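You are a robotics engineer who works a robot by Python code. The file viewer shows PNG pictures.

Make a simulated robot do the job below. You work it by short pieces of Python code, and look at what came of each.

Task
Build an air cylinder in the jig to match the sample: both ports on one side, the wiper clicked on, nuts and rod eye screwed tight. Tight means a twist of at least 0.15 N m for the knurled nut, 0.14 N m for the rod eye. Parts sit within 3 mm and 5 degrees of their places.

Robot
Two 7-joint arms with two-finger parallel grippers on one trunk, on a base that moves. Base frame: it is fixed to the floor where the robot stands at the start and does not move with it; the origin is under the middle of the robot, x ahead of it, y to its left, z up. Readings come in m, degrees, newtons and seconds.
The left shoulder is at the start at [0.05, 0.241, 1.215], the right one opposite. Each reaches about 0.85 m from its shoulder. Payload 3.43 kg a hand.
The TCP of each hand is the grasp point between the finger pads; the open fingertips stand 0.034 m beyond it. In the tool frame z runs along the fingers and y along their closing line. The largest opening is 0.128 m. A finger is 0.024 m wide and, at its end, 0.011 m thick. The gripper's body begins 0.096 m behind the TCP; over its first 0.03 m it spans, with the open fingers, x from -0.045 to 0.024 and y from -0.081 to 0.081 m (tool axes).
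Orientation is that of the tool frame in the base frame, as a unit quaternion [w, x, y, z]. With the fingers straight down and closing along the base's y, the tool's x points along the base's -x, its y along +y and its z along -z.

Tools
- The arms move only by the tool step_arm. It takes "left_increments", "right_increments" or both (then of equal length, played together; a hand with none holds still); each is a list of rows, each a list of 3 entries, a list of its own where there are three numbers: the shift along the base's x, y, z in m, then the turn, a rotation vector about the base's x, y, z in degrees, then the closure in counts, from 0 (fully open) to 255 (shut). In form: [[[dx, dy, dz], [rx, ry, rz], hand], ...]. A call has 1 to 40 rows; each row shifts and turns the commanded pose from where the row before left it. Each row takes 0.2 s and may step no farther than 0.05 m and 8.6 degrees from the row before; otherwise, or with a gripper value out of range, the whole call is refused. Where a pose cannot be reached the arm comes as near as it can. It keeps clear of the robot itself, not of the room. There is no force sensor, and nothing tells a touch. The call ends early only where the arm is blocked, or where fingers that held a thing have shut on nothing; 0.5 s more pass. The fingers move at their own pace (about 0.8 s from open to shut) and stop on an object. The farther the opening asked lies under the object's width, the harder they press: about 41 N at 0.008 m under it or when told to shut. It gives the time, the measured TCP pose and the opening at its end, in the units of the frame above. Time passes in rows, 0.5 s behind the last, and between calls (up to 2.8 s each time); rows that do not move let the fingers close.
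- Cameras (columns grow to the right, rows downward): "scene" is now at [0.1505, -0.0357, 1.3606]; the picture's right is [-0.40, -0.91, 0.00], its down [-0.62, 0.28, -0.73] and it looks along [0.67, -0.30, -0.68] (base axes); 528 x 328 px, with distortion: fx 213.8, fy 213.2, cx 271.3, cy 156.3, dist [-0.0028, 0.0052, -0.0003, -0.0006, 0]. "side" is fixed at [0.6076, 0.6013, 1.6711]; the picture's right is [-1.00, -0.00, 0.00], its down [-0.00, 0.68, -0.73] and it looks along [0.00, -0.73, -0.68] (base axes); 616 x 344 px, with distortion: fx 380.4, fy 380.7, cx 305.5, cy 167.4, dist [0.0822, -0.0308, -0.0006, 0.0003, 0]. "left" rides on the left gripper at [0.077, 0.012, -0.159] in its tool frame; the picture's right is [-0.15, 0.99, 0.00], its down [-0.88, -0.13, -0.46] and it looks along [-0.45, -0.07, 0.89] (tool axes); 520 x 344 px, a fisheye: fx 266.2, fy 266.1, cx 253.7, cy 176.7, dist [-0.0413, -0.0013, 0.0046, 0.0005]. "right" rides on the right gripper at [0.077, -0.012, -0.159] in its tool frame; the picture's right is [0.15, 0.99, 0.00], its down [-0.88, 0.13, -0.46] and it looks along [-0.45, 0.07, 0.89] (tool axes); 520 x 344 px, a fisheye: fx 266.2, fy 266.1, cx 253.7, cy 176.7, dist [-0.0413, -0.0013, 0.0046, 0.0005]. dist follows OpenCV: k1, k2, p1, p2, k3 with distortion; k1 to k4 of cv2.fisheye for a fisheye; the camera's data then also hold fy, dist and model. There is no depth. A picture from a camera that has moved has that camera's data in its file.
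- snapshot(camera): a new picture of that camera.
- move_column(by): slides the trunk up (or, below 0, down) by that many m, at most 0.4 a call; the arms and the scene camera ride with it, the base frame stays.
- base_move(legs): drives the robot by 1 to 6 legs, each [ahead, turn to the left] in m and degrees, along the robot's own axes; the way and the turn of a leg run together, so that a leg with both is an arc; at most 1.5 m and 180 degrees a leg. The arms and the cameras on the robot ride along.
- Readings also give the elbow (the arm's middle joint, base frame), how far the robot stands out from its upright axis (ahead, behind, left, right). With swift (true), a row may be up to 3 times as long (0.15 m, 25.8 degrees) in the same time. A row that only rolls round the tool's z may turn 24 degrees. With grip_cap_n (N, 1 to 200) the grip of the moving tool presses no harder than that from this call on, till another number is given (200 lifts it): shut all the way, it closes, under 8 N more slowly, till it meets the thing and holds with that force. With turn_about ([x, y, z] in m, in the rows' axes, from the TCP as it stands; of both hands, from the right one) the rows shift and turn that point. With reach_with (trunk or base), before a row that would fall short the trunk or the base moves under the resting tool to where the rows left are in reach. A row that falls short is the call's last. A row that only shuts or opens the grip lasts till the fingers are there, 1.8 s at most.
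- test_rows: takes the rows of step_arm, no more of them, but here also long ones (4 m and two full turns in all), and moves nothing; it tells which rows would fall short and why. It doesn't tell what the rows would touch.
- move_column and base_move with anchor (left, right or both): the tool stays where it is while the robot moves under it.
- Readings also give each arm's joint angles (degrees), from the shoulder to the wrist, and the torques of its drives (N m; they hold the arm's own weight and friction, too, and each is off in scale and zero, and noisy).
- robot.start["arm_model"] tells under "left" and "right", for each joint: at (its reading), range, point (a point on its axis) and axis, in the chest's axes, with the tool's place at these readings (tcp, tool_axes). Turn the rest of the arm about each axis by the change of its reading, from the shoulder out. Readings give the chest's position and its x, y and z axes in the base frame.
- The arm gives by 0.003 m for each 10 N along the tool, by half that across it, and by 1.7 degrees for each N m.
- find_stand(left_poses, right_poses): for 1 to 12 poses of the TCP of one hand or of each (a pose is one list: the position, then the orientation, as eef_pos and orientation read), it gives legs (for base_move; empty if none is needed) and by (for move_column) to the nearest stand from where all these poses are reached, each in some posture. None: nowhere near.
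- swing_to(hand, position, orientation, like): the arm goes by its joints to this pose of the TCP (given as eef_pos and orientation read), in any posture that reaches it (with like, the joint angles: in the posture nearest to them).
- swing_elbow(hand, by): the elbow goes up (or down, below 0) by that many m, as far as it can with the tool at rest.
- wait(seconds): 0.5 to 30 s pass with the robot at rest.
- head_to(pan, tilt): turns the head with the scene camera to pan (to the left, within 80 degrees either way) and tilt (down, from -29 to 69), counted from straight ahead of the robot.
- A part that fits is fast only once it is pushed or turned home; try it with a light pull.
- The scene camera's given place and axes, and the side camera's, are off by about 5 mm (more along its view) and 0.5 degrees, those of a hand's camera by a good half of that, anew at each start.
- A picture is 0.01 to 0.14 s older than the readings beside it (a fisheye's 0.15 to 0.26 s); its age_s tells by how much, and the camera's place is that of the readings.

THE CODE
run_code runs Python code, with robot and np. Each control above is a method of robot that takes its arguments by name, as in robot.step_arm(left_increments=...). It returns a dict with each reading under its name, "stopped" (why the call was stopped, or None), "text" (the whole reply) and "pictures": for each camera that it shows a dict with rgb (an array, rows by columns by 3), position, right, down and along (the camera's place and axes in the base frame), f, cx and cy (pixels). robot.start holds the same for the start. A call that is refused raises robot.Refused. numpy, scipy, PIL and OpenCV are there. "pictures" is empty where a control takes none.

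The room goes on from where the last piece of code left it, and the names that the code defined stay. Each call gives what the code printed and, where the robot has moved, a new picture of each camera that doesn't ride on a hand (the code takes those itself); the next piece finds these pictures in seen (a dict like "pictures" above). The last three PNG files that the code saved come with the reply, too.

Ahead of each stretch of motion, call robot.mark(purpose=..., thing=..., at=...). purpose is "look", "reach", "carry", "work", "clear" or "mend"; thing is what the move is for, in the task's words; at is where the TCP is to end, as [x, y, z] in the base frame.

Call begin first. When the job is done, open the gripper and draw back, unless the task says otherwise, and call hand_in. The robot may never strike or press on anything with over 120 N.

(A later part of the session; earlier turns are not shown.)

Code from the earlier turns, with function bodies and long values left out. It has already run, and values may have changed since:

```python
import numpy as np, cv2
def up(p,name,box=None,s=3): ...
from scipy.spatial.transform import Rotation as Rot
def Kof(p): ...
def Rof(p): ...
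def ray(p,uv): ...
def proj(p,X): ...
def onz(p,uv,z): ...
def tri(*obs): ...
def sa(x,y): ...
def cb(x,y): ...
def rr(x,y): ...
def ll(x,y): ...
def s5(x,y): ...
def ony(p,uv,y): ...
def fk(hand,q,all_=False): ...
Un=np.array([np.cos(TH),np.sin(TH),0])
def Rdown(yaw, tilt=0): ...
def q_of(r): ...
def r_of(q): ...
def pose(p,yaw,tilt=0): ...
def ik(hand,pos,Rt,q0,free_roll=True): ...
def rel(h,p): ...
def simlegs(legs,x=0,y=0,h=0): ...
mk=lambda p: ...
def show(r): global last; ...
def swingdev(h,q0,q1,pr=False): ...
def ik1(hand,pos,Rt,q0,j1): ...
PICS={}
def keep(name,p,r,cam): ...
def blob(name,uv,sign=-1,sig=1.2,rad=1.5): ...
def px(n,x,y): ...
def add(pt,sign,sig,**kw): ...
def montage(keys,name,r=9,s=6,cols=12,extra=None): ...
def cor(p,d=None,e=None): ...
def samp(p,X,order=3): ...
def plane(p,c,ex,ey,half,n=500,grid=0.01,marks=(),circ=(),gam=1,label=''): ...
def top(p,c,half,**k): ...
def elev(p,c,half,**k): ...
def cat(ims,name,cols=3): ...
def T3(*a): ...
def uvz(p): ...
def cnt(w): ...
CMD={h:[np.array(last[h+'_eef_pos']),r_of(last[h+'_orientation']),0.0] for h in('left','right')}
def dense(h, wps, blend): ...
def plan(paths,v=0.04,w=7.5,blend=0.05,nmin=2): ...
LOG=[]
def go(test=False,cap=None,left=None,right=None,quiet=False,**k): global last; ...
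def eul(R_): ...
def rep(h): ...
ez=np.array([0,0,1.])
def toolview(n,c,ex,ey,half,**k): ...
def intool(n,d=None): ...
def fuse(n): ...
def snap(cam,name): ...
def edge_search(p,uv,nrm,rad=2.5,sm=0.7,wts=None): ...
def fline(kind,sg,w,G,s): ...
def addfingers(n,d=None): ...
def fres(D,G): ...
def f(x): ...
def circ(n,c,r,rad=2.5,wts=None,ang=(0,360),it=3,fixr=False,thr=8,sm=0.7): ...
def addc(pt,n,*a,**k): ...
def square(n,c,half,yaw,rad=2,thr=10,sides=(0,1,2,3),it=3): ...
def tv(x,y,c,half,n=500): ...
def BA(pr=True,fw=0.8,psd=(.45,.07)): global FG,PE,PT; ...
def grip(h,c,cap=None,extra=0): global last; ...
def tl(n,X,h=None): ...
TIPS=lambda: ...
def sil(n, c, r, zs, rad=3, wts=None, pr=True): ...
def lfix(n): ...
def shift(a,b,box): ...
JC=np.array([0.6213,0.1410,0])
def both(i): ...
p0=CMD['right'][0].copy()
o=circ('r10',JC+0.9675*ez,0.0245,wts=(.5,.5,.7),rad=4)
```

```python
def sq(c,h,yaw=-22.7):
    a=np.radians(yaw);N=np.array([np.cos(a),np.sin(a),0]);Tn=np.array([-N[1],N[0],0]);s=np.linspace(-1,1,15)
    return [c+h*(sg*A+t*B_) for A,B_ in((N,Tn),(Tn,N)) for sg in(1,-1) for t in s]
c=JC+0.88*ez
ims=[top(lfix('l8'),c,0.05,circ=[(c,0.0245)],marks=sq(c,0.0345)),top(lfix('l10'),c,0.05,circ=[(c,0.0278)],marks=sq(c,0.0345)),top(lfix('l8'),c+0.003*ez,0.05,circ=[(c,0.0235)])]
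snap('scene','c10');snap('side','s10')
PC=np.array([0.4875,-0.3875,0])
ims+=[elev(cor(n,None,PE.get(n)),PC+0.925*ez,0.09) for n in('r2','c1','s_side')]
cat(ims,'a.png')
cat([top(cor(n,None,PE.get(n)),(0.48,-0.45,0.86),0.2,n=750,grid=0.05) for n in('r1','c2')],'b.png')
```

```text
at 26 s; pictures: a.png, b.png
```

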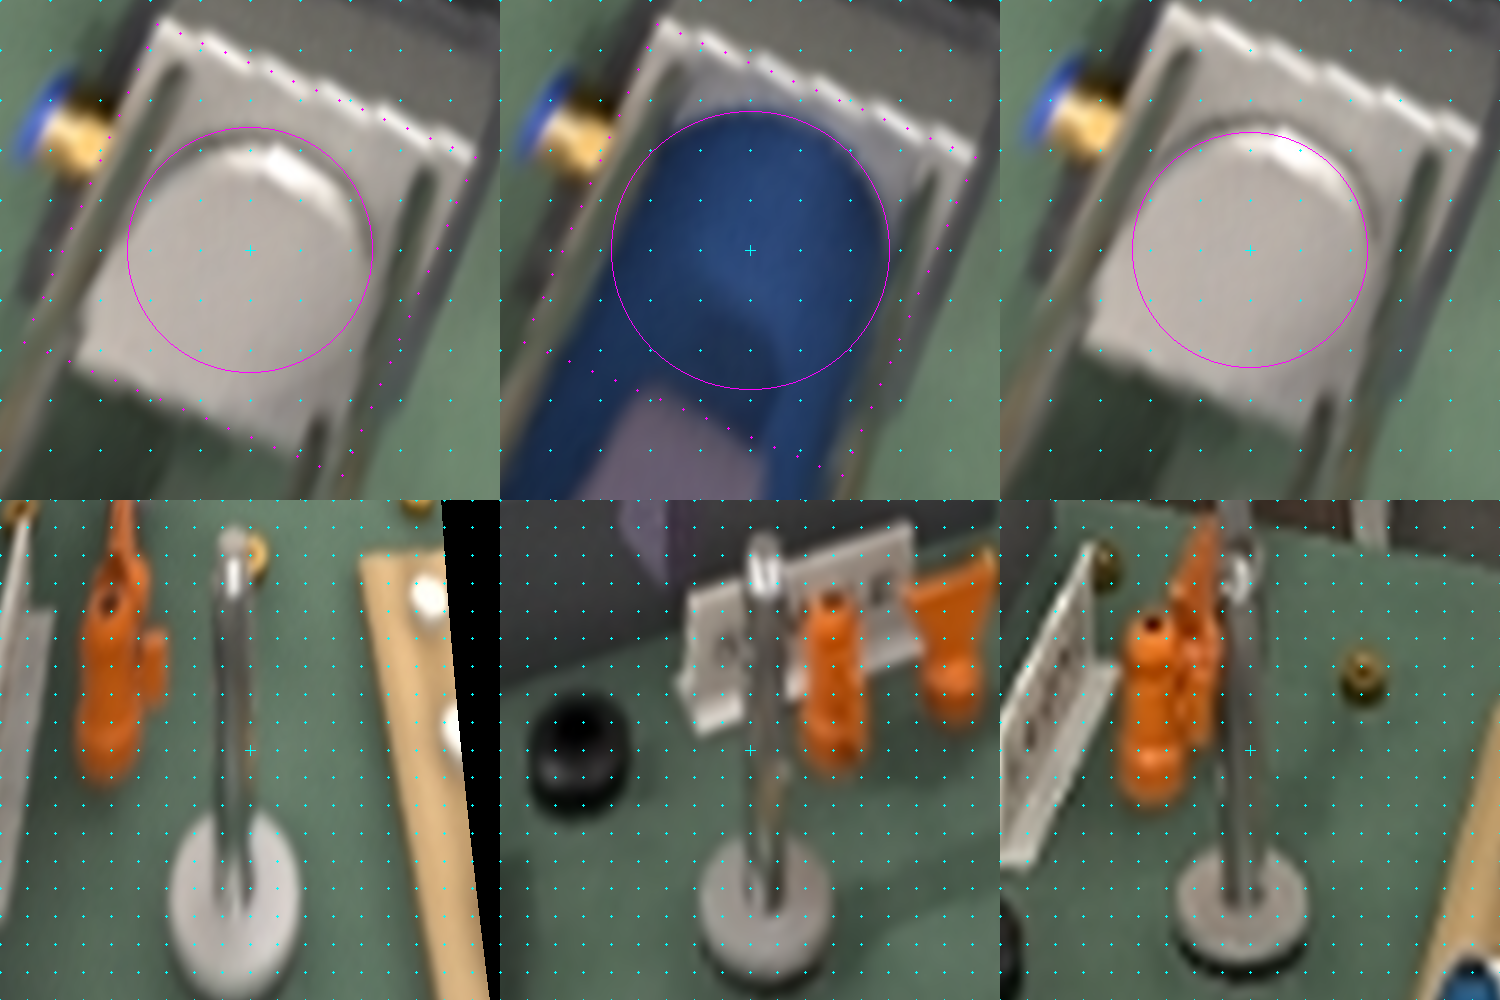

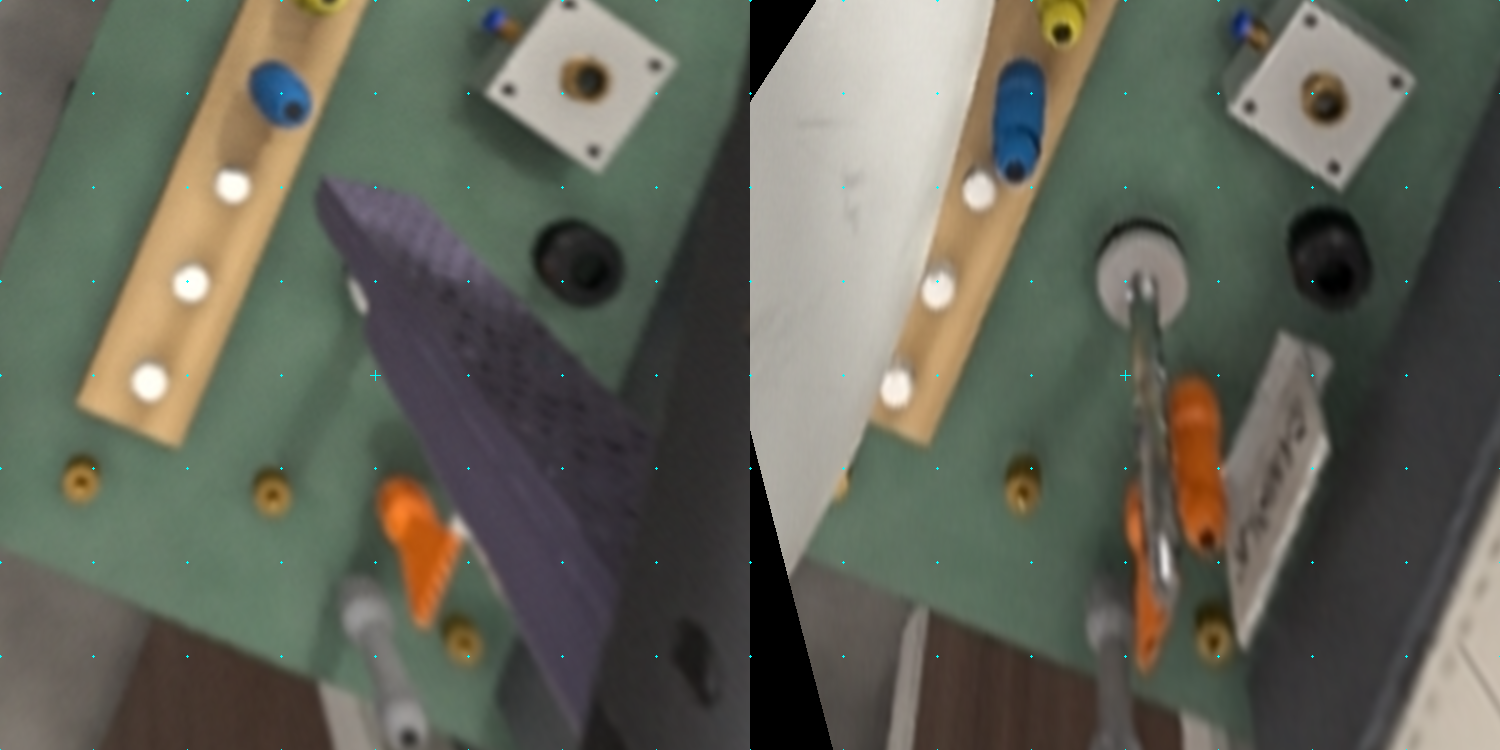

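```python
o=[]
for n in('r2','c2','c1','s_side','l2'):
    p=cor(n,None,PE.get(n));c,r_,m,e=circ(p,(0.4905,-0.3915,0.869),0.0237,wts=(-.6,-.5,-.6));print(n,c,r_,e);o.append((p,proj(p,c)[0]))
X,e=tri(*o);print(X,e);PC=X*[1,1,0]
p0=CMD['right'][0].copy()
path=[(p0+0.16*ez-0.01*Un,Rdown(-24,4),cnt(0.068)),(PC+[0.03,0.08,1.13],Rdown(-85),cnt(0.05)),(PC+1.055*ez,Rdown(-90),cnt(0.045))]
go(test=True,right=path)
go(test=True,v=0.07,w=12,right=path+[(PC+0.982*ez,),(PC+1.13*ez,),((0.68,-0.08,1.17),Rdown(-45)),((0.7,0.06,1.17),Rdown(-30)),(JC+1.16*ez,Rdown(-23)),(JC+1.02*ez,)])
```

```text
r2 [ 0.4909 -0.3933  0.869 ] 0.02359395884805235 0.34888368882381116
c2 [ 0.4892 -0.3904  0.869 ] 0.024569262988775868 0.499563321793719
c1 [ 0.4849 -0.393   0.869 ] 0.024215209244190596 0.8185098041129599
s_side [ 0.4906 -0.3888  0.869 ] 0.02461056601458012 0.7876486683909292
l2 [ 0.49   -0.3909  0.869 ] 0.02350985859683347 0.7053606888154338
[ 0.4894 -0.3974  0.8626] [0.4, 0.7, 0.2, 0.5, 0.7]
21 rows: right hand would fall short: row 17, 18, 19, 20, 21 (row 17: joint 1, 6 at its end (1 is at the shoulder); short by 0.039 m and 5.0 degrees; another posture of the arm reaches the last pose; with reach_with the robot looks for a place from which the rows are in reach)
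26 rows: right hand would fall short: row 10, 11, 20, 21, 22, 23, 24, 25, 26 (row 10: joint 6 at its end (1 is at the shoulder); short by 0.045 m and 5.0 degrees; another posture of the arm reaches the last pose; with reach_with the robot looks for a place from which the rows are in reach)
at 26 s; pictures: scene, side
```

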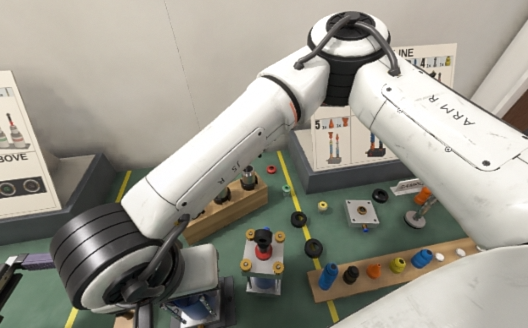

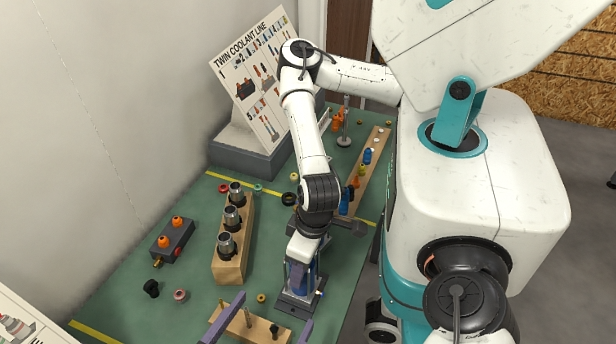

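```python
PC=np.array([0.4897,-0.3955,0])
def test(h,path,**k):
    rows,_=plan({h:path},**{**dict(v=0.05,w=12),**k});R_=rows[h+'_increments']
    t=robot.test_rows(**rows)['text'];import re
    m=re.search(r'row (\d+)',t)
    at=(CMD[h][0]+np.sum([r[0] for r in R_[:int(m.group(1))]],0)).round(3) if m else ''
    print(len(R_),t[:190],at);return m is None
for zz in(1.05,1.02,0.985):
    path=[(p0+0.11*ez,Rdown(-24,4),cnt(0.068)),((0.69,0.04,1.075),Rdown(-35)),((0.66,-0.13,zz),Rdown(-55)),(PC+zz*ez,Rdown(-90),cnt(0.045))]
    test('right',path)
    test('right',path+[(PC+0.982*ez,),(PC+1.03*ez,),((0.62,-0.22,1.06),Rdown(-65)),((0.68,-0.08,1.14),Rdown(-45)),((0.7,0.06,1.17),Rdown(-30)),(JC+1.16*ez,Rdown(-23)),(JC+1.02*ez,)],v=0.055)
```

```text
17 every row is in reach 
30 every row is in reach 
17 every row is in reach 
30 every row is in reach 
17 every row is in reach 
30 every row is in reach
at 26 s; pictures: scene, side
```

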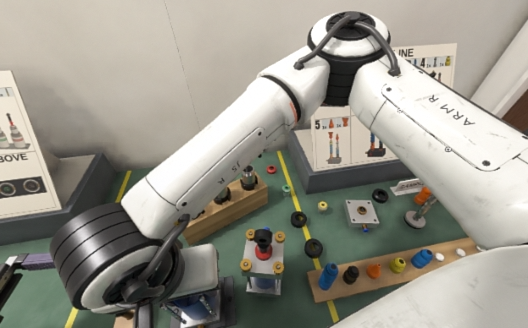

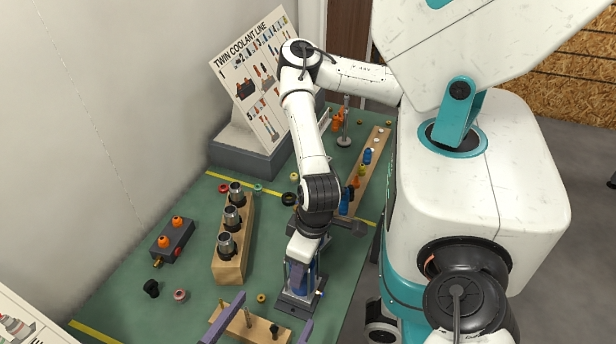

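```python
def rows(h,R_,cap=None,quiet=False,**k):
    global last
    R_=[[[float(v) for v in a],[float(v) for v in b],int(round(c))] for a,b,c in R_]
    last=robot.step_arm(**{h+'_increments':R_},**({'grip_cap_n':cap} if cap else {}),**k);LOG.append(last)
    for a,b,c in R_: CMD[h]=[CMD[h][0]+a,Rot.from_rotvec(np.radians(b))*CMD[h][1],c]
    if last['stopped']: print('STOPPED',last['stopped'])
    if not quiet: rep(h)
O3=[0,0,0]
path=[(p0+0.155*ez,Rdown(-24,4),cnt(0.068)),((0.65,-0.03,1.115),Rdown(-42)),((0.61,-0.19,1.05),Rdown(-62)),(PC+1.048*ez,Rdown(-90),cnt(0.045))]
if test('right',path) and test('right',path+[(PC+0.982*ez,),(PC+1.03*ez,),((0.62,-0.22,1.06),Rdown(-65)),((0.68,-0.08,1.14),Rdown(-45)),((0.7,0.06,1.17),Rdown(-30)),(JC+1.16*ez,Rdown(-23)),(JC+1.02*ez,)],v=0.055):
    robot.mark(purpose='clear',thing='barrel',at=(p0+0.12*ez).tolist())
    rows('right',[([0,0,0.003],O3,cnt(0.068)),(O3,O3,cnt(0.068)),(O3,O3,cnt(0.068))])
    assert last['right_gripper_width']>0.062
    robot.mark(purpose='reach',thing='piston',at=(PC+0.982*ez).tolist())
    go(right=path,blend=0.06)
```

```text
17 every row is in reach 
31 every row is in reach 
26.4 right [0.6192, 0.1429, 0.9615] [-22.18  -8.1   -0.17] err mm [-0.9  0.6 -0.7] deg [-0.33  0.03  0.1 ] w 0.0675 
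    q [103.2, -0.8, -102.7, 113.9, -89.6, 77.8, -54.3] tau [6.79, 1.63, 4.0, -0.09, -0.13, 0.08, -0.02]
31.0 right [0.4884, -0.3959, 1.049] [-90.16  -0.    -0.32] err mm [-1.3 -0.4  1. ] deg [-0.    0.32 -0.16] w 0.0455 
    q [109.5, 107.2, -91.1, 118.6, -86.5, 108.4, -88.4] tau [1.35, -3.92, 3.74, 0.44, -0.08, 0.06, 0.06]
at 31 s; pictures: scene, side
```

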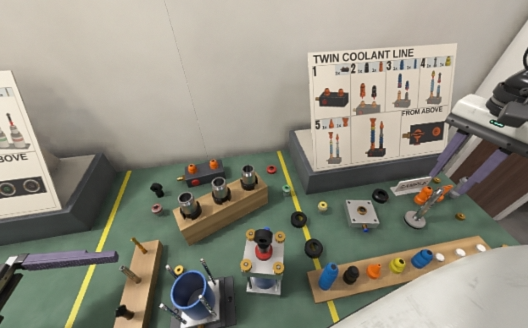

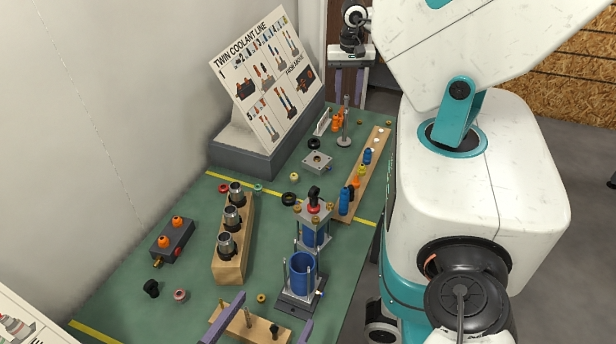

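```python
both(11);snap('scene','c11');snap('side','s11')
up(PICS['r11'],'a.png',None,3);up(PICS['l11'],'b.png',(180,30,330,230),5)
cat([top('r11',PC+0.998*ez,0.03),top('r11',PC+0.866*ez,0.04),top('c11',JC+0.969*ez,0.05,circ=[(JC+0.969*ez,0.0245)])],'c.png')
```

```text
right fused [ 0.4891 -0.3963  1.0493] [-90.08   0.05  -0.28] cmd [ 0.4897 -0.3955  1.048 ]
at 31 s; pictures: a.png, b.png, c.png
```

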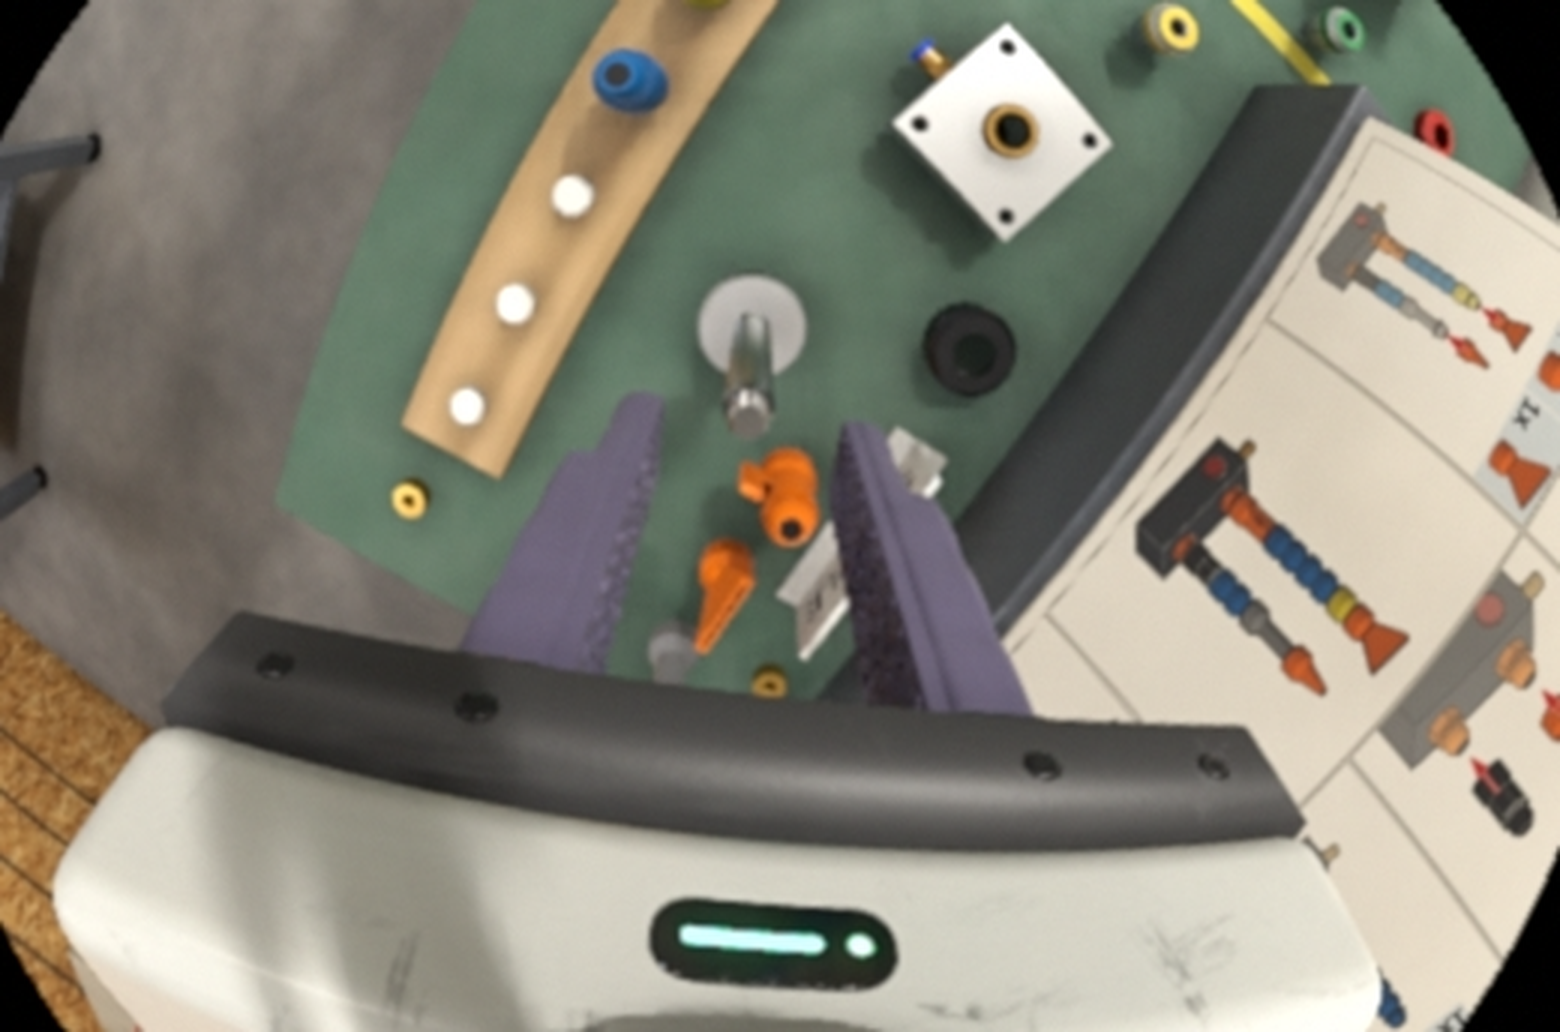

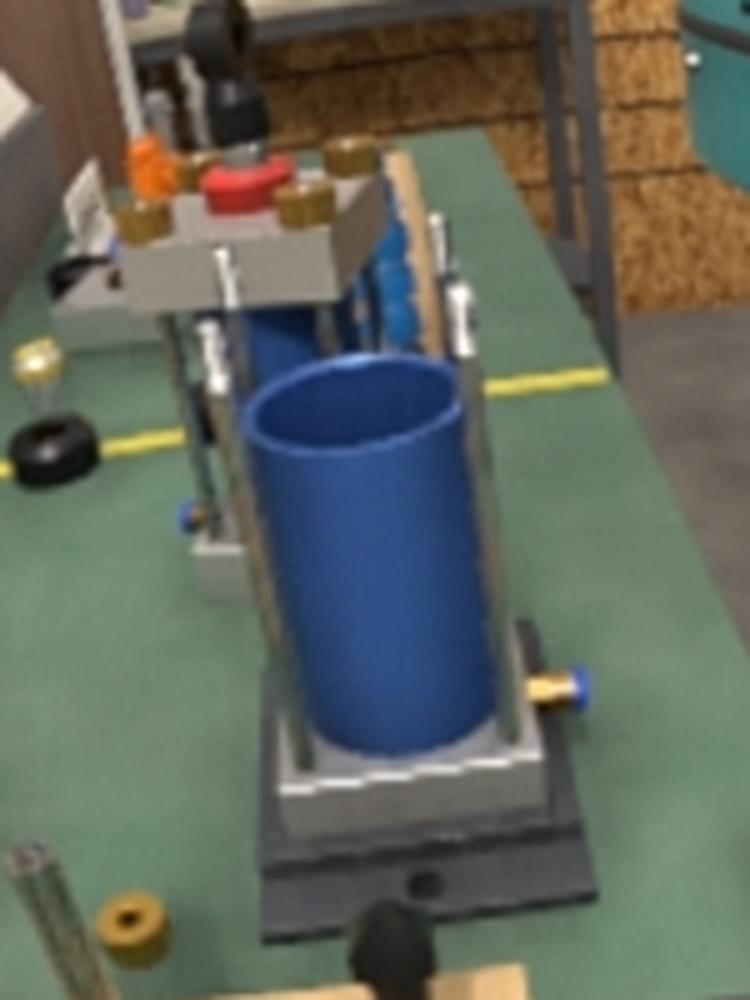

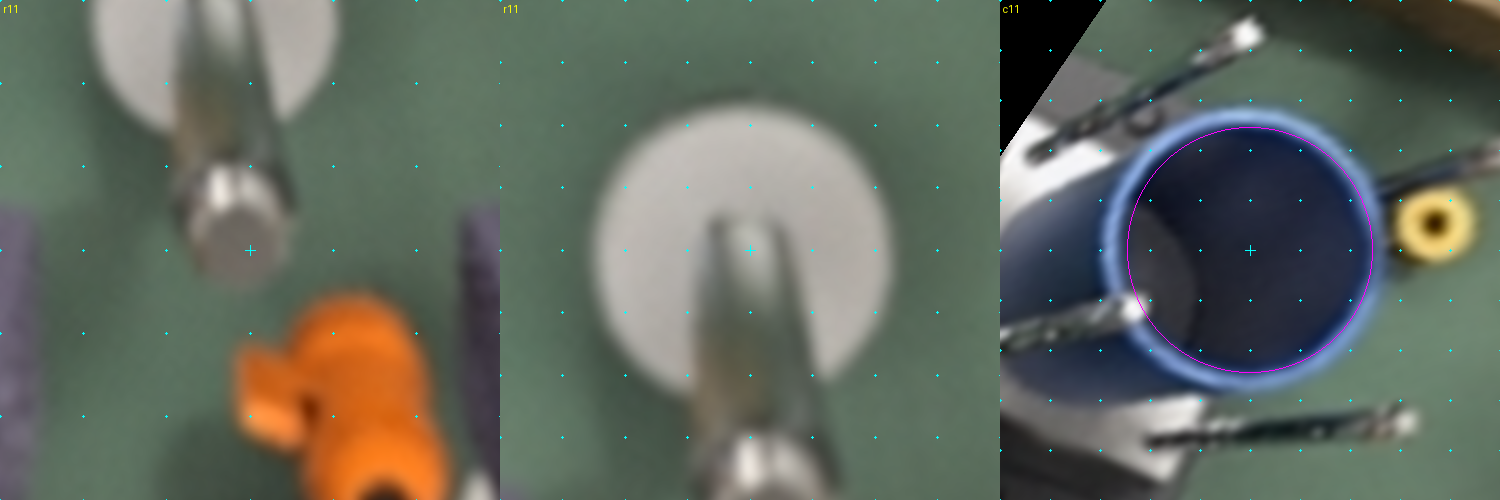

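```python
print(circ('r11',PC+0.866*ez,0.0238,wts=(-.6,-.5,-.6),ang=(-50,235)))
GP=np.array([0.4893,-0.3953,0.982])
go(right=[(GP,Rdown(-90),cnt(0.036))],v=0.025)
```

```text
(array([ 0.4885, -0.3965,  0.866 ]), np.float64(0.02366082361263975), 72, 0.12825415696664066)
32.5 right [0.4883, -0.3951, 0.9818] [-90.    -0.16   0.  ] err mm [-1.   0.2 -0.2] deg [-0.16 -0.   -0.  ] w 0.0354 
    q [103.2, 109.9, -99.1, 120.6, -92.4, 95.1, -89.5] tau [1.02, -2.16, 3.96, 0.5, 0.0, 0.13, -0.03]
at 33 s; pictures: scene, side
```

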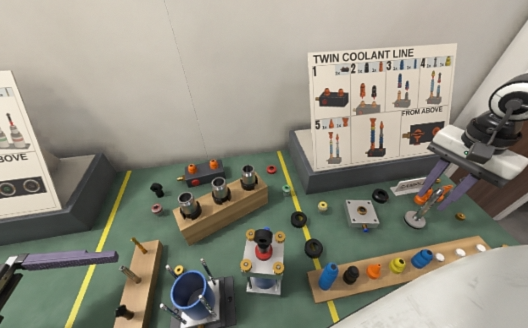

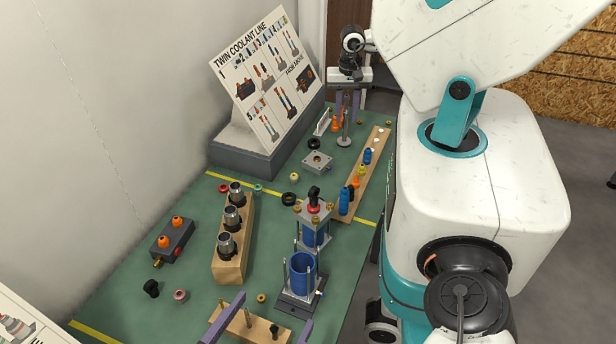

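```python
both(12)
o=circ('r12',PC+0.866*ez,0.0238,wts=(-.6,-.5,-.6),ang=(-50,235),rad=3.5);print(o,tl('r12',o[0]))
if o[2]>55 and o[3]<0.4 and np.abs(tl('r12',o[0])[:2]).max()<3: grip('right',255)
up(PICS['r12'],'a.png',None,2)
```

```text
right fused [ 0.4878 -0.3952  0.9809] [-90.02  -0.16  -0.08] cmd [ 0.4893 -0.3953  0.982 ]
(array([ 0.4873, -0.3953,  0.866 ]), np.float64(0.02356894013101428), 72, 0.16620677527204286) [  0.1953  -0.2889 114.8972]
33.3 right [0.4882, -0.3951, 0.9818] [-90.    -0.16   0.  ] err mm [-1.1  0.2 -0.2] deg [-0.16 -0.   -0.  ] w 0.0151 
    q [103.2, 110.0, -99.1, 120.7, -92.4, 95.1, -89.5] tau [1.41, -1.93, 3.96, 0.66, -0.01, -0.05, -0.03]
at 33 s; pictures: scene, side, a.png
```

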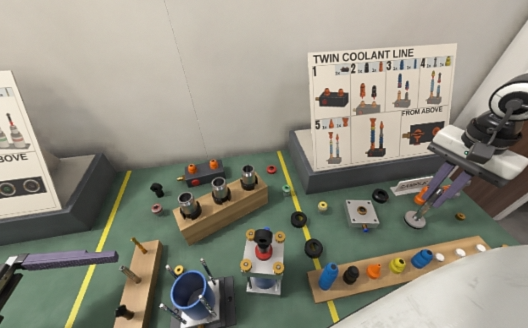

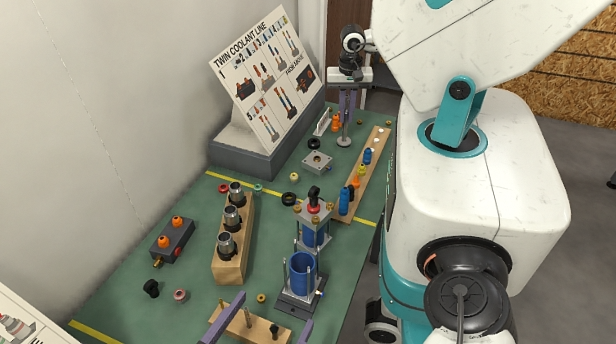

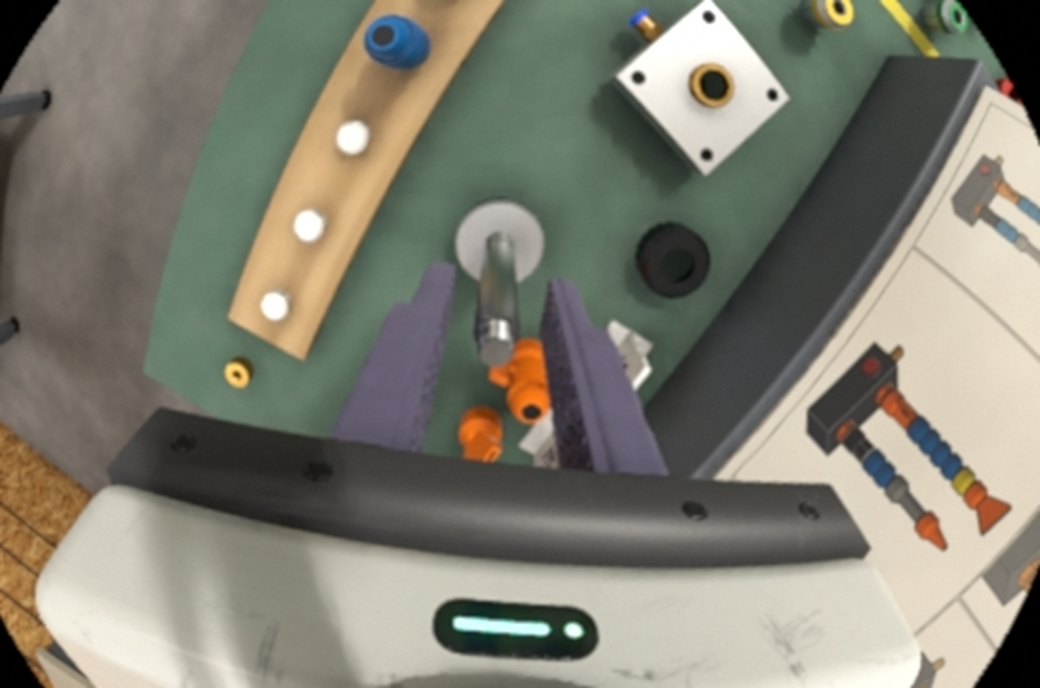

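```python
tg=JC+np.array([0.0003,-0.0003,1.11])
path=[(GP*[1,1,0]+1.04*ez,),((0.62,-0.22,1.07),Rdown(-65)),((0.69,-0.08,1.145),Rdown(-45)),((0.69,0.06,1.165),Rdown(-30)),(tg+0.052*ez,Rdown(-22.6)),(tg,)]
if test('right',path):
    robot.mark(purpose='carry',thing='piston',at=(JC+1.015*ez).tolist())
    go(right=path,blend=0.04,v=0.035)
```

```text
17 every row is in reach 
38.3 right [0.6216, 0.1417, 1.1099] [-22.73  -0.25  -0.07] err mm [ 0.   1.  -0.1] deg [-0.16 -0.2  -0.13] w 0.0151 
    q [112.2, 5.1, -84.7, 105.3, -67.0, 91.0, -66.1] tau [7.61, 1.66, 4.44, -1.93, 0.03, 0.15, -0.08]
at 38 s; pictures: scene, side
```

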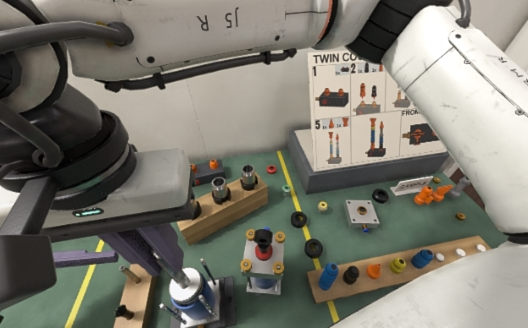

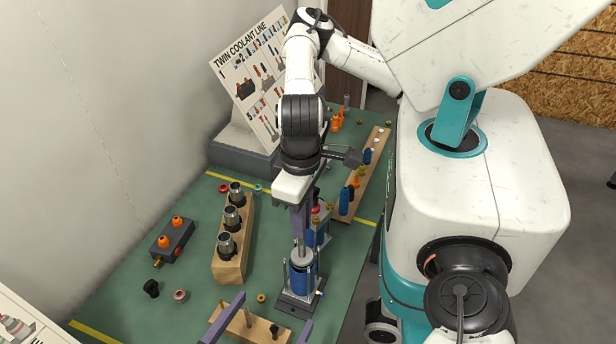

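```python
both(13);snap('side','s13')
print('left drift px',shift('l3','l13',(160,190,230,235)))
zt=PICS['r13']['right_pos'][2]-0.115
o=circ('r13',JC+zt*ez,0.0236,wts=(-.6,-.5,-.6),ang=(15,300),rad=3.5);print('disc',o,tl('r13',o[0]))
print('jig',square('r13',JC+0.88*ez+[-.001,.001,0],0.0345,-22.6,sides=(1,2,3)))
print('rim',circ('r13',JC+0.969*ez,0.0245,wts=(0,.4,.9),ang=(80,240),fixr=True,rad=3))
print('L rim before',circ(lfix('l11'),JC+0.969*ez,0.0245,wts=(.5,.5,.7)))
up(PICS['r13'],'a.png',(170,40,340,200),6);up(PICS['l13'],'b.png',(180,0,330,170),6)
cat([top('r13',JC+0.969*ez,0.05,circ=[(JC+0.969*ez,0.0245)]),top('r13',JC+zt*ez,0.05,circ=[(JC+zt*ez,0.0236)]),elev(lfix('l13'),JC+zt*ez,0.05)],'c.png')
```

```text
right fused [0.6206 0.1419 1.11  ] [-22.81  -0.16  -0.06] cmd [0.6216 0.1407 1.11  ]
left drift px [0.1721 0.049 ]
disc (array([0.6211, 0.1417, 0.995 ]), np.float64(0.023494243031542485), 69, 0.1122474165093621) [ -0.2117   0.0808 115.001 ]
jig (array([0.6219, 0.1421, 0.88  ]), np.float64(35.07378011455233), np.float64(-22.739208251222486), 65, np.float64(0.17715516807523812))
rim (array([0.6188, 0.1412, 0.969 ]), np.float64(0.0245), 57, 0.3344508036292453)
L rim before (array([0.6211, 0.141 , 0.969 ]), np.float64(0.023893212476576085), 72, 0.3334560200563885)
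at 38 s; pictures: a.png, b.png, c.png
```

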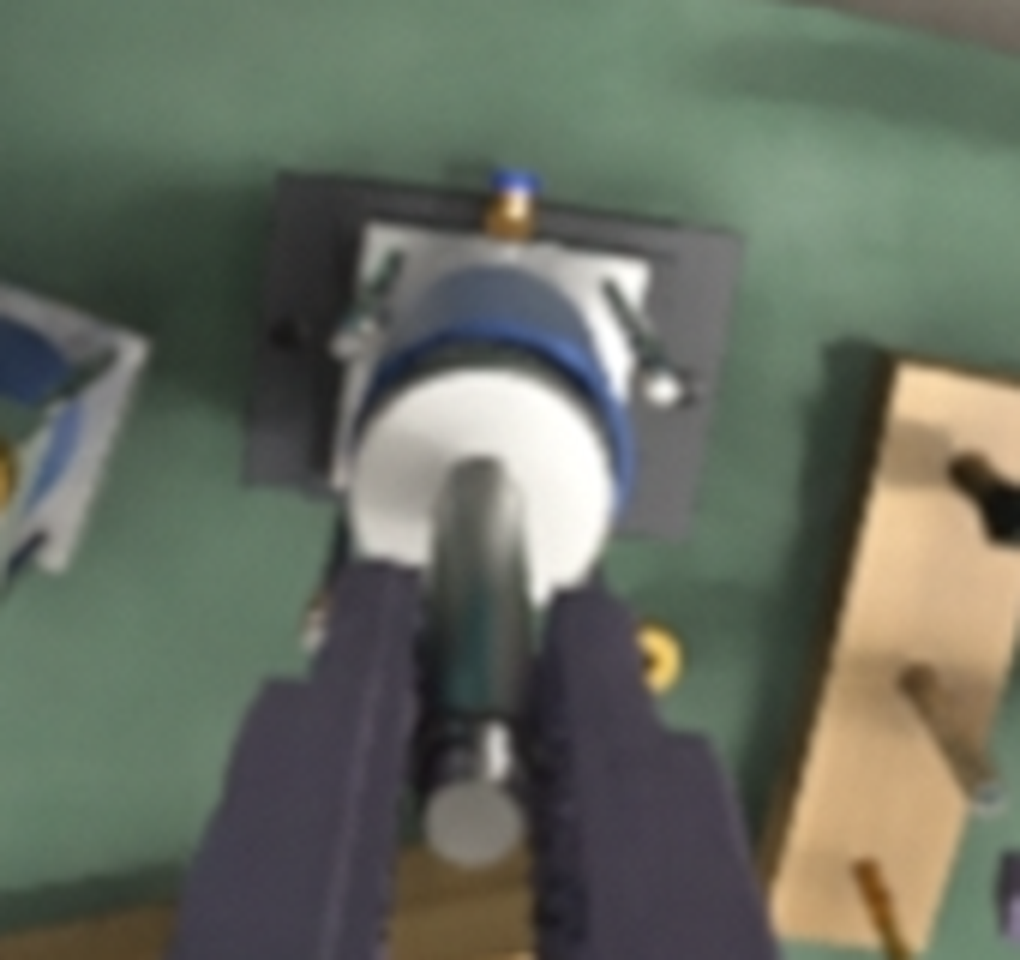

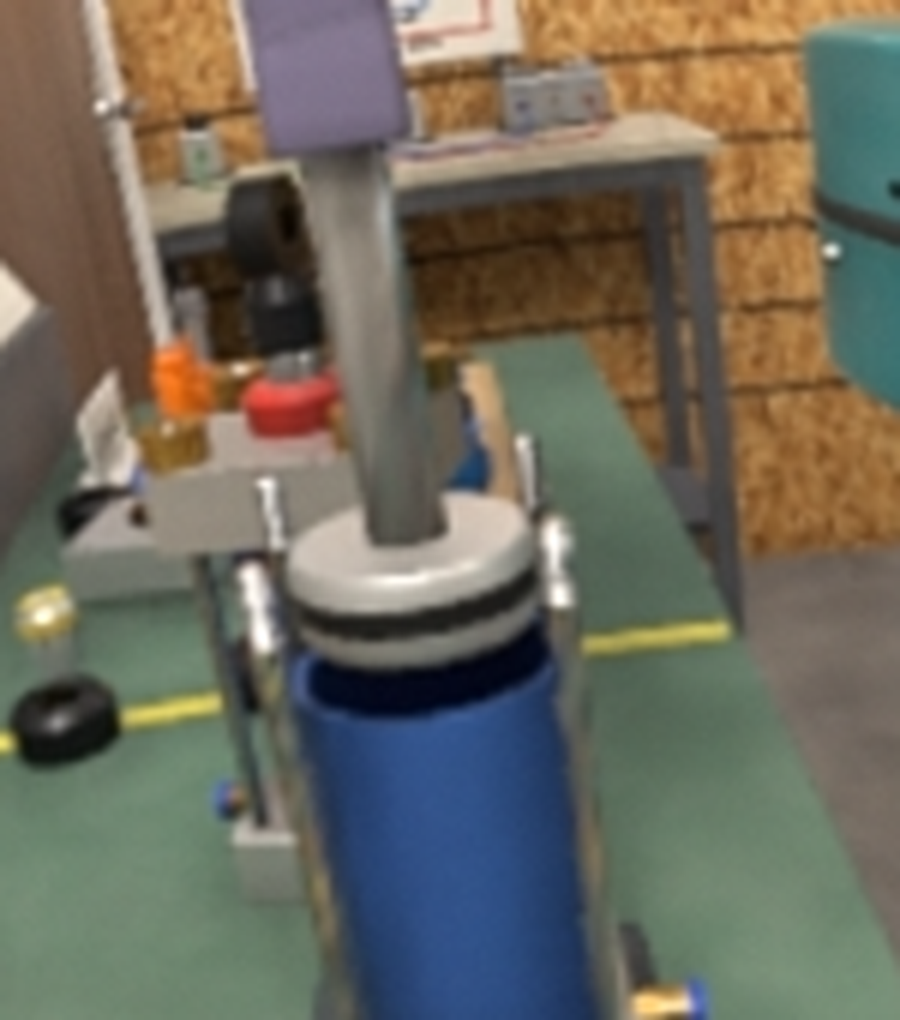

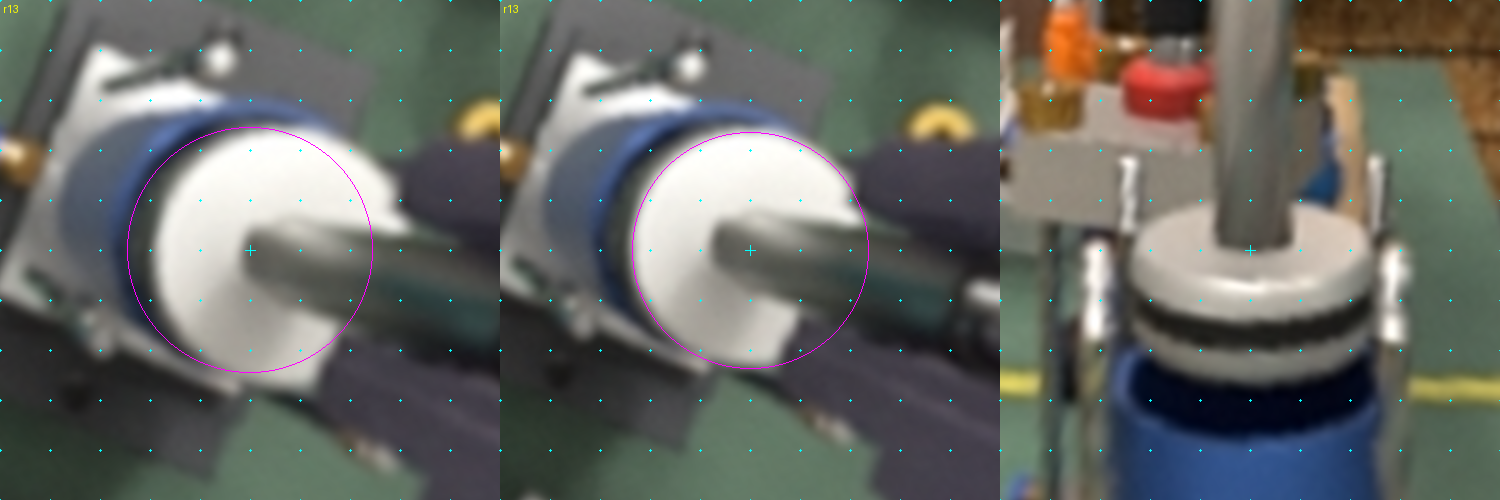

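```python
p0=CMD['right'][0]*[1,1,0]+[0.0005,0.0002,0]
go(right=[(p0+1.105*ez,),(p0+1.092*ez,)],v=0.006,blend=0.001)
zerr=lambda h='right':(last[h+'_eef_pos'][2]-CMD[h][0][2])*1000
if zerr()<2.5:
    go(right=[(p0+1.0135*ez,)],v=0.012)
```

```text
39.7 right [0.6218, 0.1412, 1.0928] [-22.73  -0.13  -0.09] err mm [-0.3  0.3  0.8] deg [-0.13 -0.09 -0.13] w 0.0151 
    q [110.6, 5.0, -86.3, 106.3, -68.9, 89.5, -65.7] tau [7.47, 1.86, 4.42, -1.45, -0.08, 0.05, -0.01]
41.8 right [0.6231, 0.1406, 1.0175] [-22.73  -0.22   0.05] err mm [ 1.  -0.3  4. ] deg [-0.04 -0.22 -0.13] w 0.0151 
    q [104.4, 4.2, -94.7, 109.9, -77.8, 82.0, -63.3] tau [6.06, 1.33, 3.16, -0.28, -0.19, -0.45, -0.02]
at 42 s; pictures: scene, side
```

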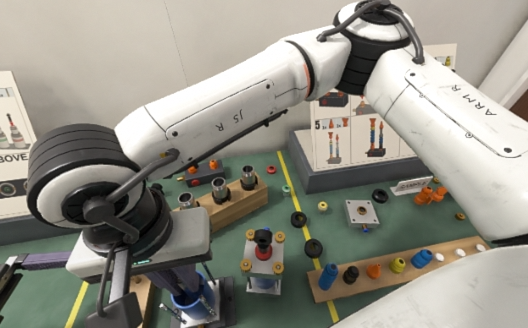

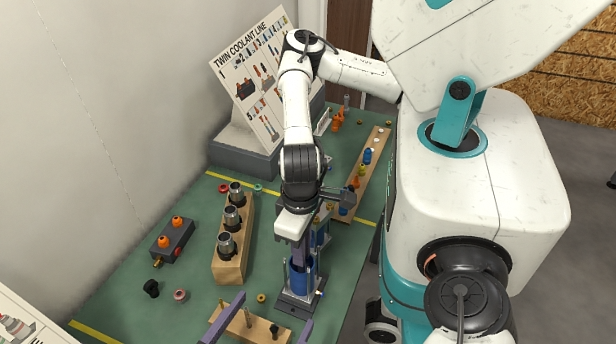

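```python
both(14)
up(PICS['r14'],'a.png',(150,40,360,240),4);up(PICS['l14'],'b.png',(180,0,330,220),5)
```

```text
right fused [0.6221 0.1407 1.017 ] [-22.76  -0.19  -0.05] cmd [0.6221 0.1409 1.0135]
at 42 s; pictures: a.png, b.png
```

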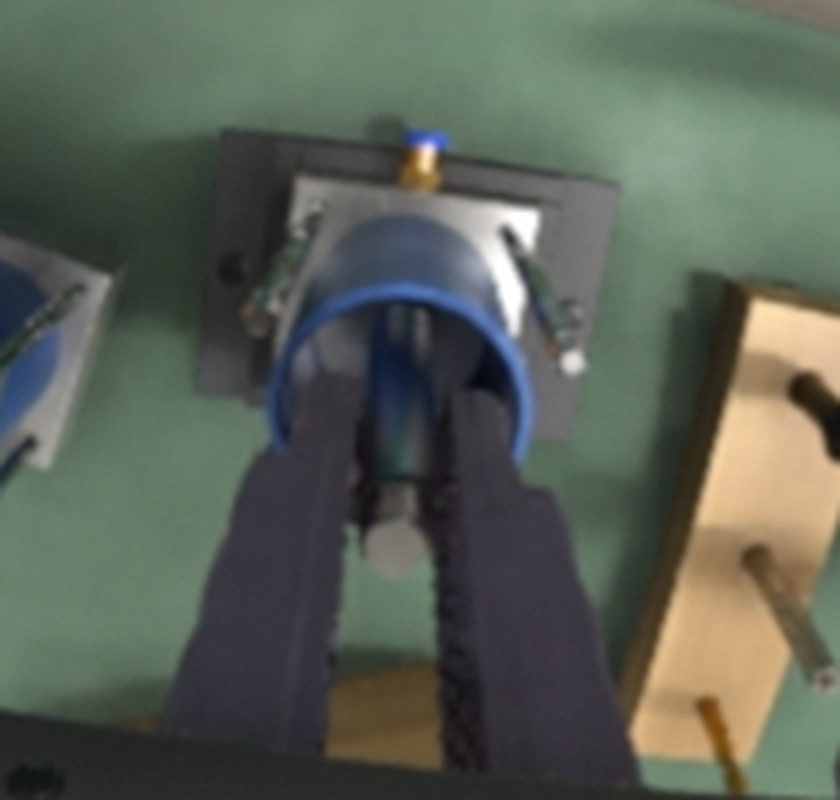

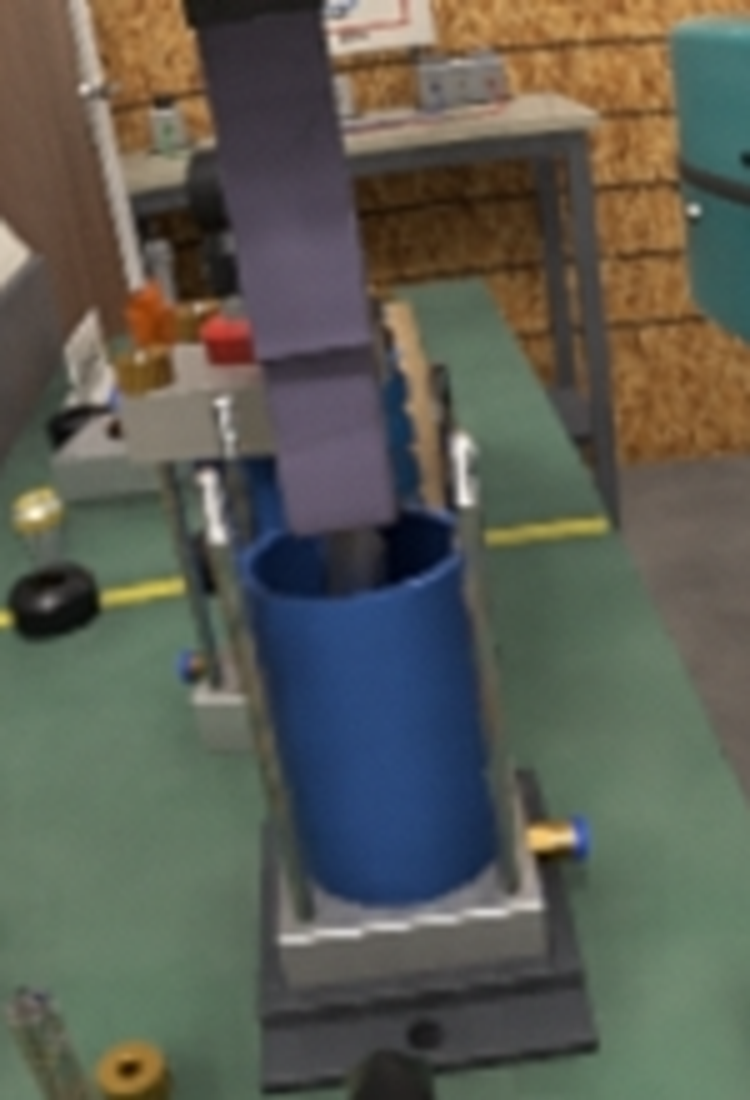

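```python
robot.mark(purpose='work',thing='piston',at=(JC+1.016*ez).tolist())
rows('right',[([0,0,-0.002],O3,255)]*2)
both(15)
SC=np.mean([PT['sn%d'%i] for i in(1,2,3,4)],0)*[1,1,0];print(SC)
cat([elev(lfix('l11'),SC+1.01*ez,0.06,n=750,grid=0.005),elev('r12',np.array([0.4873,-0.3953,0.98]),0.03,n=750,grid=0.005)],'a.png')
H={}
for n in('r11','r12'):
    H[n]=np.array([onz(cor(n),blob(n,proj(cor(n),PT[k])[0],-1,1.8,3),0.8765) for k in('h1','h2','h3','h4')]);h=H[n]
    d=h[2]-h[1]+h[3]-h[0];e=h[1]-h[0]+h[2]-h[3]
    print(n,h.mean(0),np.degrees(np.arctan2(d[1],d[0])),np.degrees(np.arctan2(e[1],e[0]))-90,np.linalg.norm(d)/2,np.linalg.norm(e)/2,square(n,h.mean(0),0.0345,-35.5))
CC=H['r12'].mean(0)*[1,1,0]
cat([top('r12',CC+0.8765*ez,0.06),elev('c11',CC+0.87*ez,0.06),elev('s11',CC+0.87*ez,0.06),elev('c1',CC+0.87*ez,0.06),elev(cor('r8',None,PE['r8']),CC+0.87*ez,0.06),elev(lfix('l11'),CC+0.87*ez,0.06)],'b.png')
```

```text
42.5 right [0.6231, 0.1406, 1.0175] [-22.73  -0.22   0.05] err mm [ 1.  -0.3  8. ] deg [-0.04 -0.22 -0.13] w 0.0151 
    q [104.3, 4.2, -94.7, 109.9, -77.8, 82.0, -63.4] tau [4.46, -0.41, 1.33, -0.42, -0.29, -0.66, -0.04]
right fused [0.6221 0.1406 1.0169] [-22.77  -0.19  -0.04] cmd [0.6221 0.1409 1.0095]
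[0.5951 0.0097 0.    ]
r11 [ 0.5814 -0.2874  0.8765] -35.41390928209337 -35.562336840568605 0.05427748792217251 0.054212884027156245 (array([ 0.5813, -0.2875,  0.8765]), np.float64(35.554860691471916), np.float64(-35.52002555499875), 100, np.float64(0.009733203559804338))
r12 [ 0.5793 -0.2866  0.8765] -35.323933977183096 -35.60436488916912 0.054073618383495003 0.05405486356714361 (array([ 0.5794, -0.2866,  0.8765]), np.float64(35.28459642871231), np.float64(-35.43421056519223), 95, np.float64(0.005400749121569959))
at 43 s; pictures: scene, side, a.png, b.png
```

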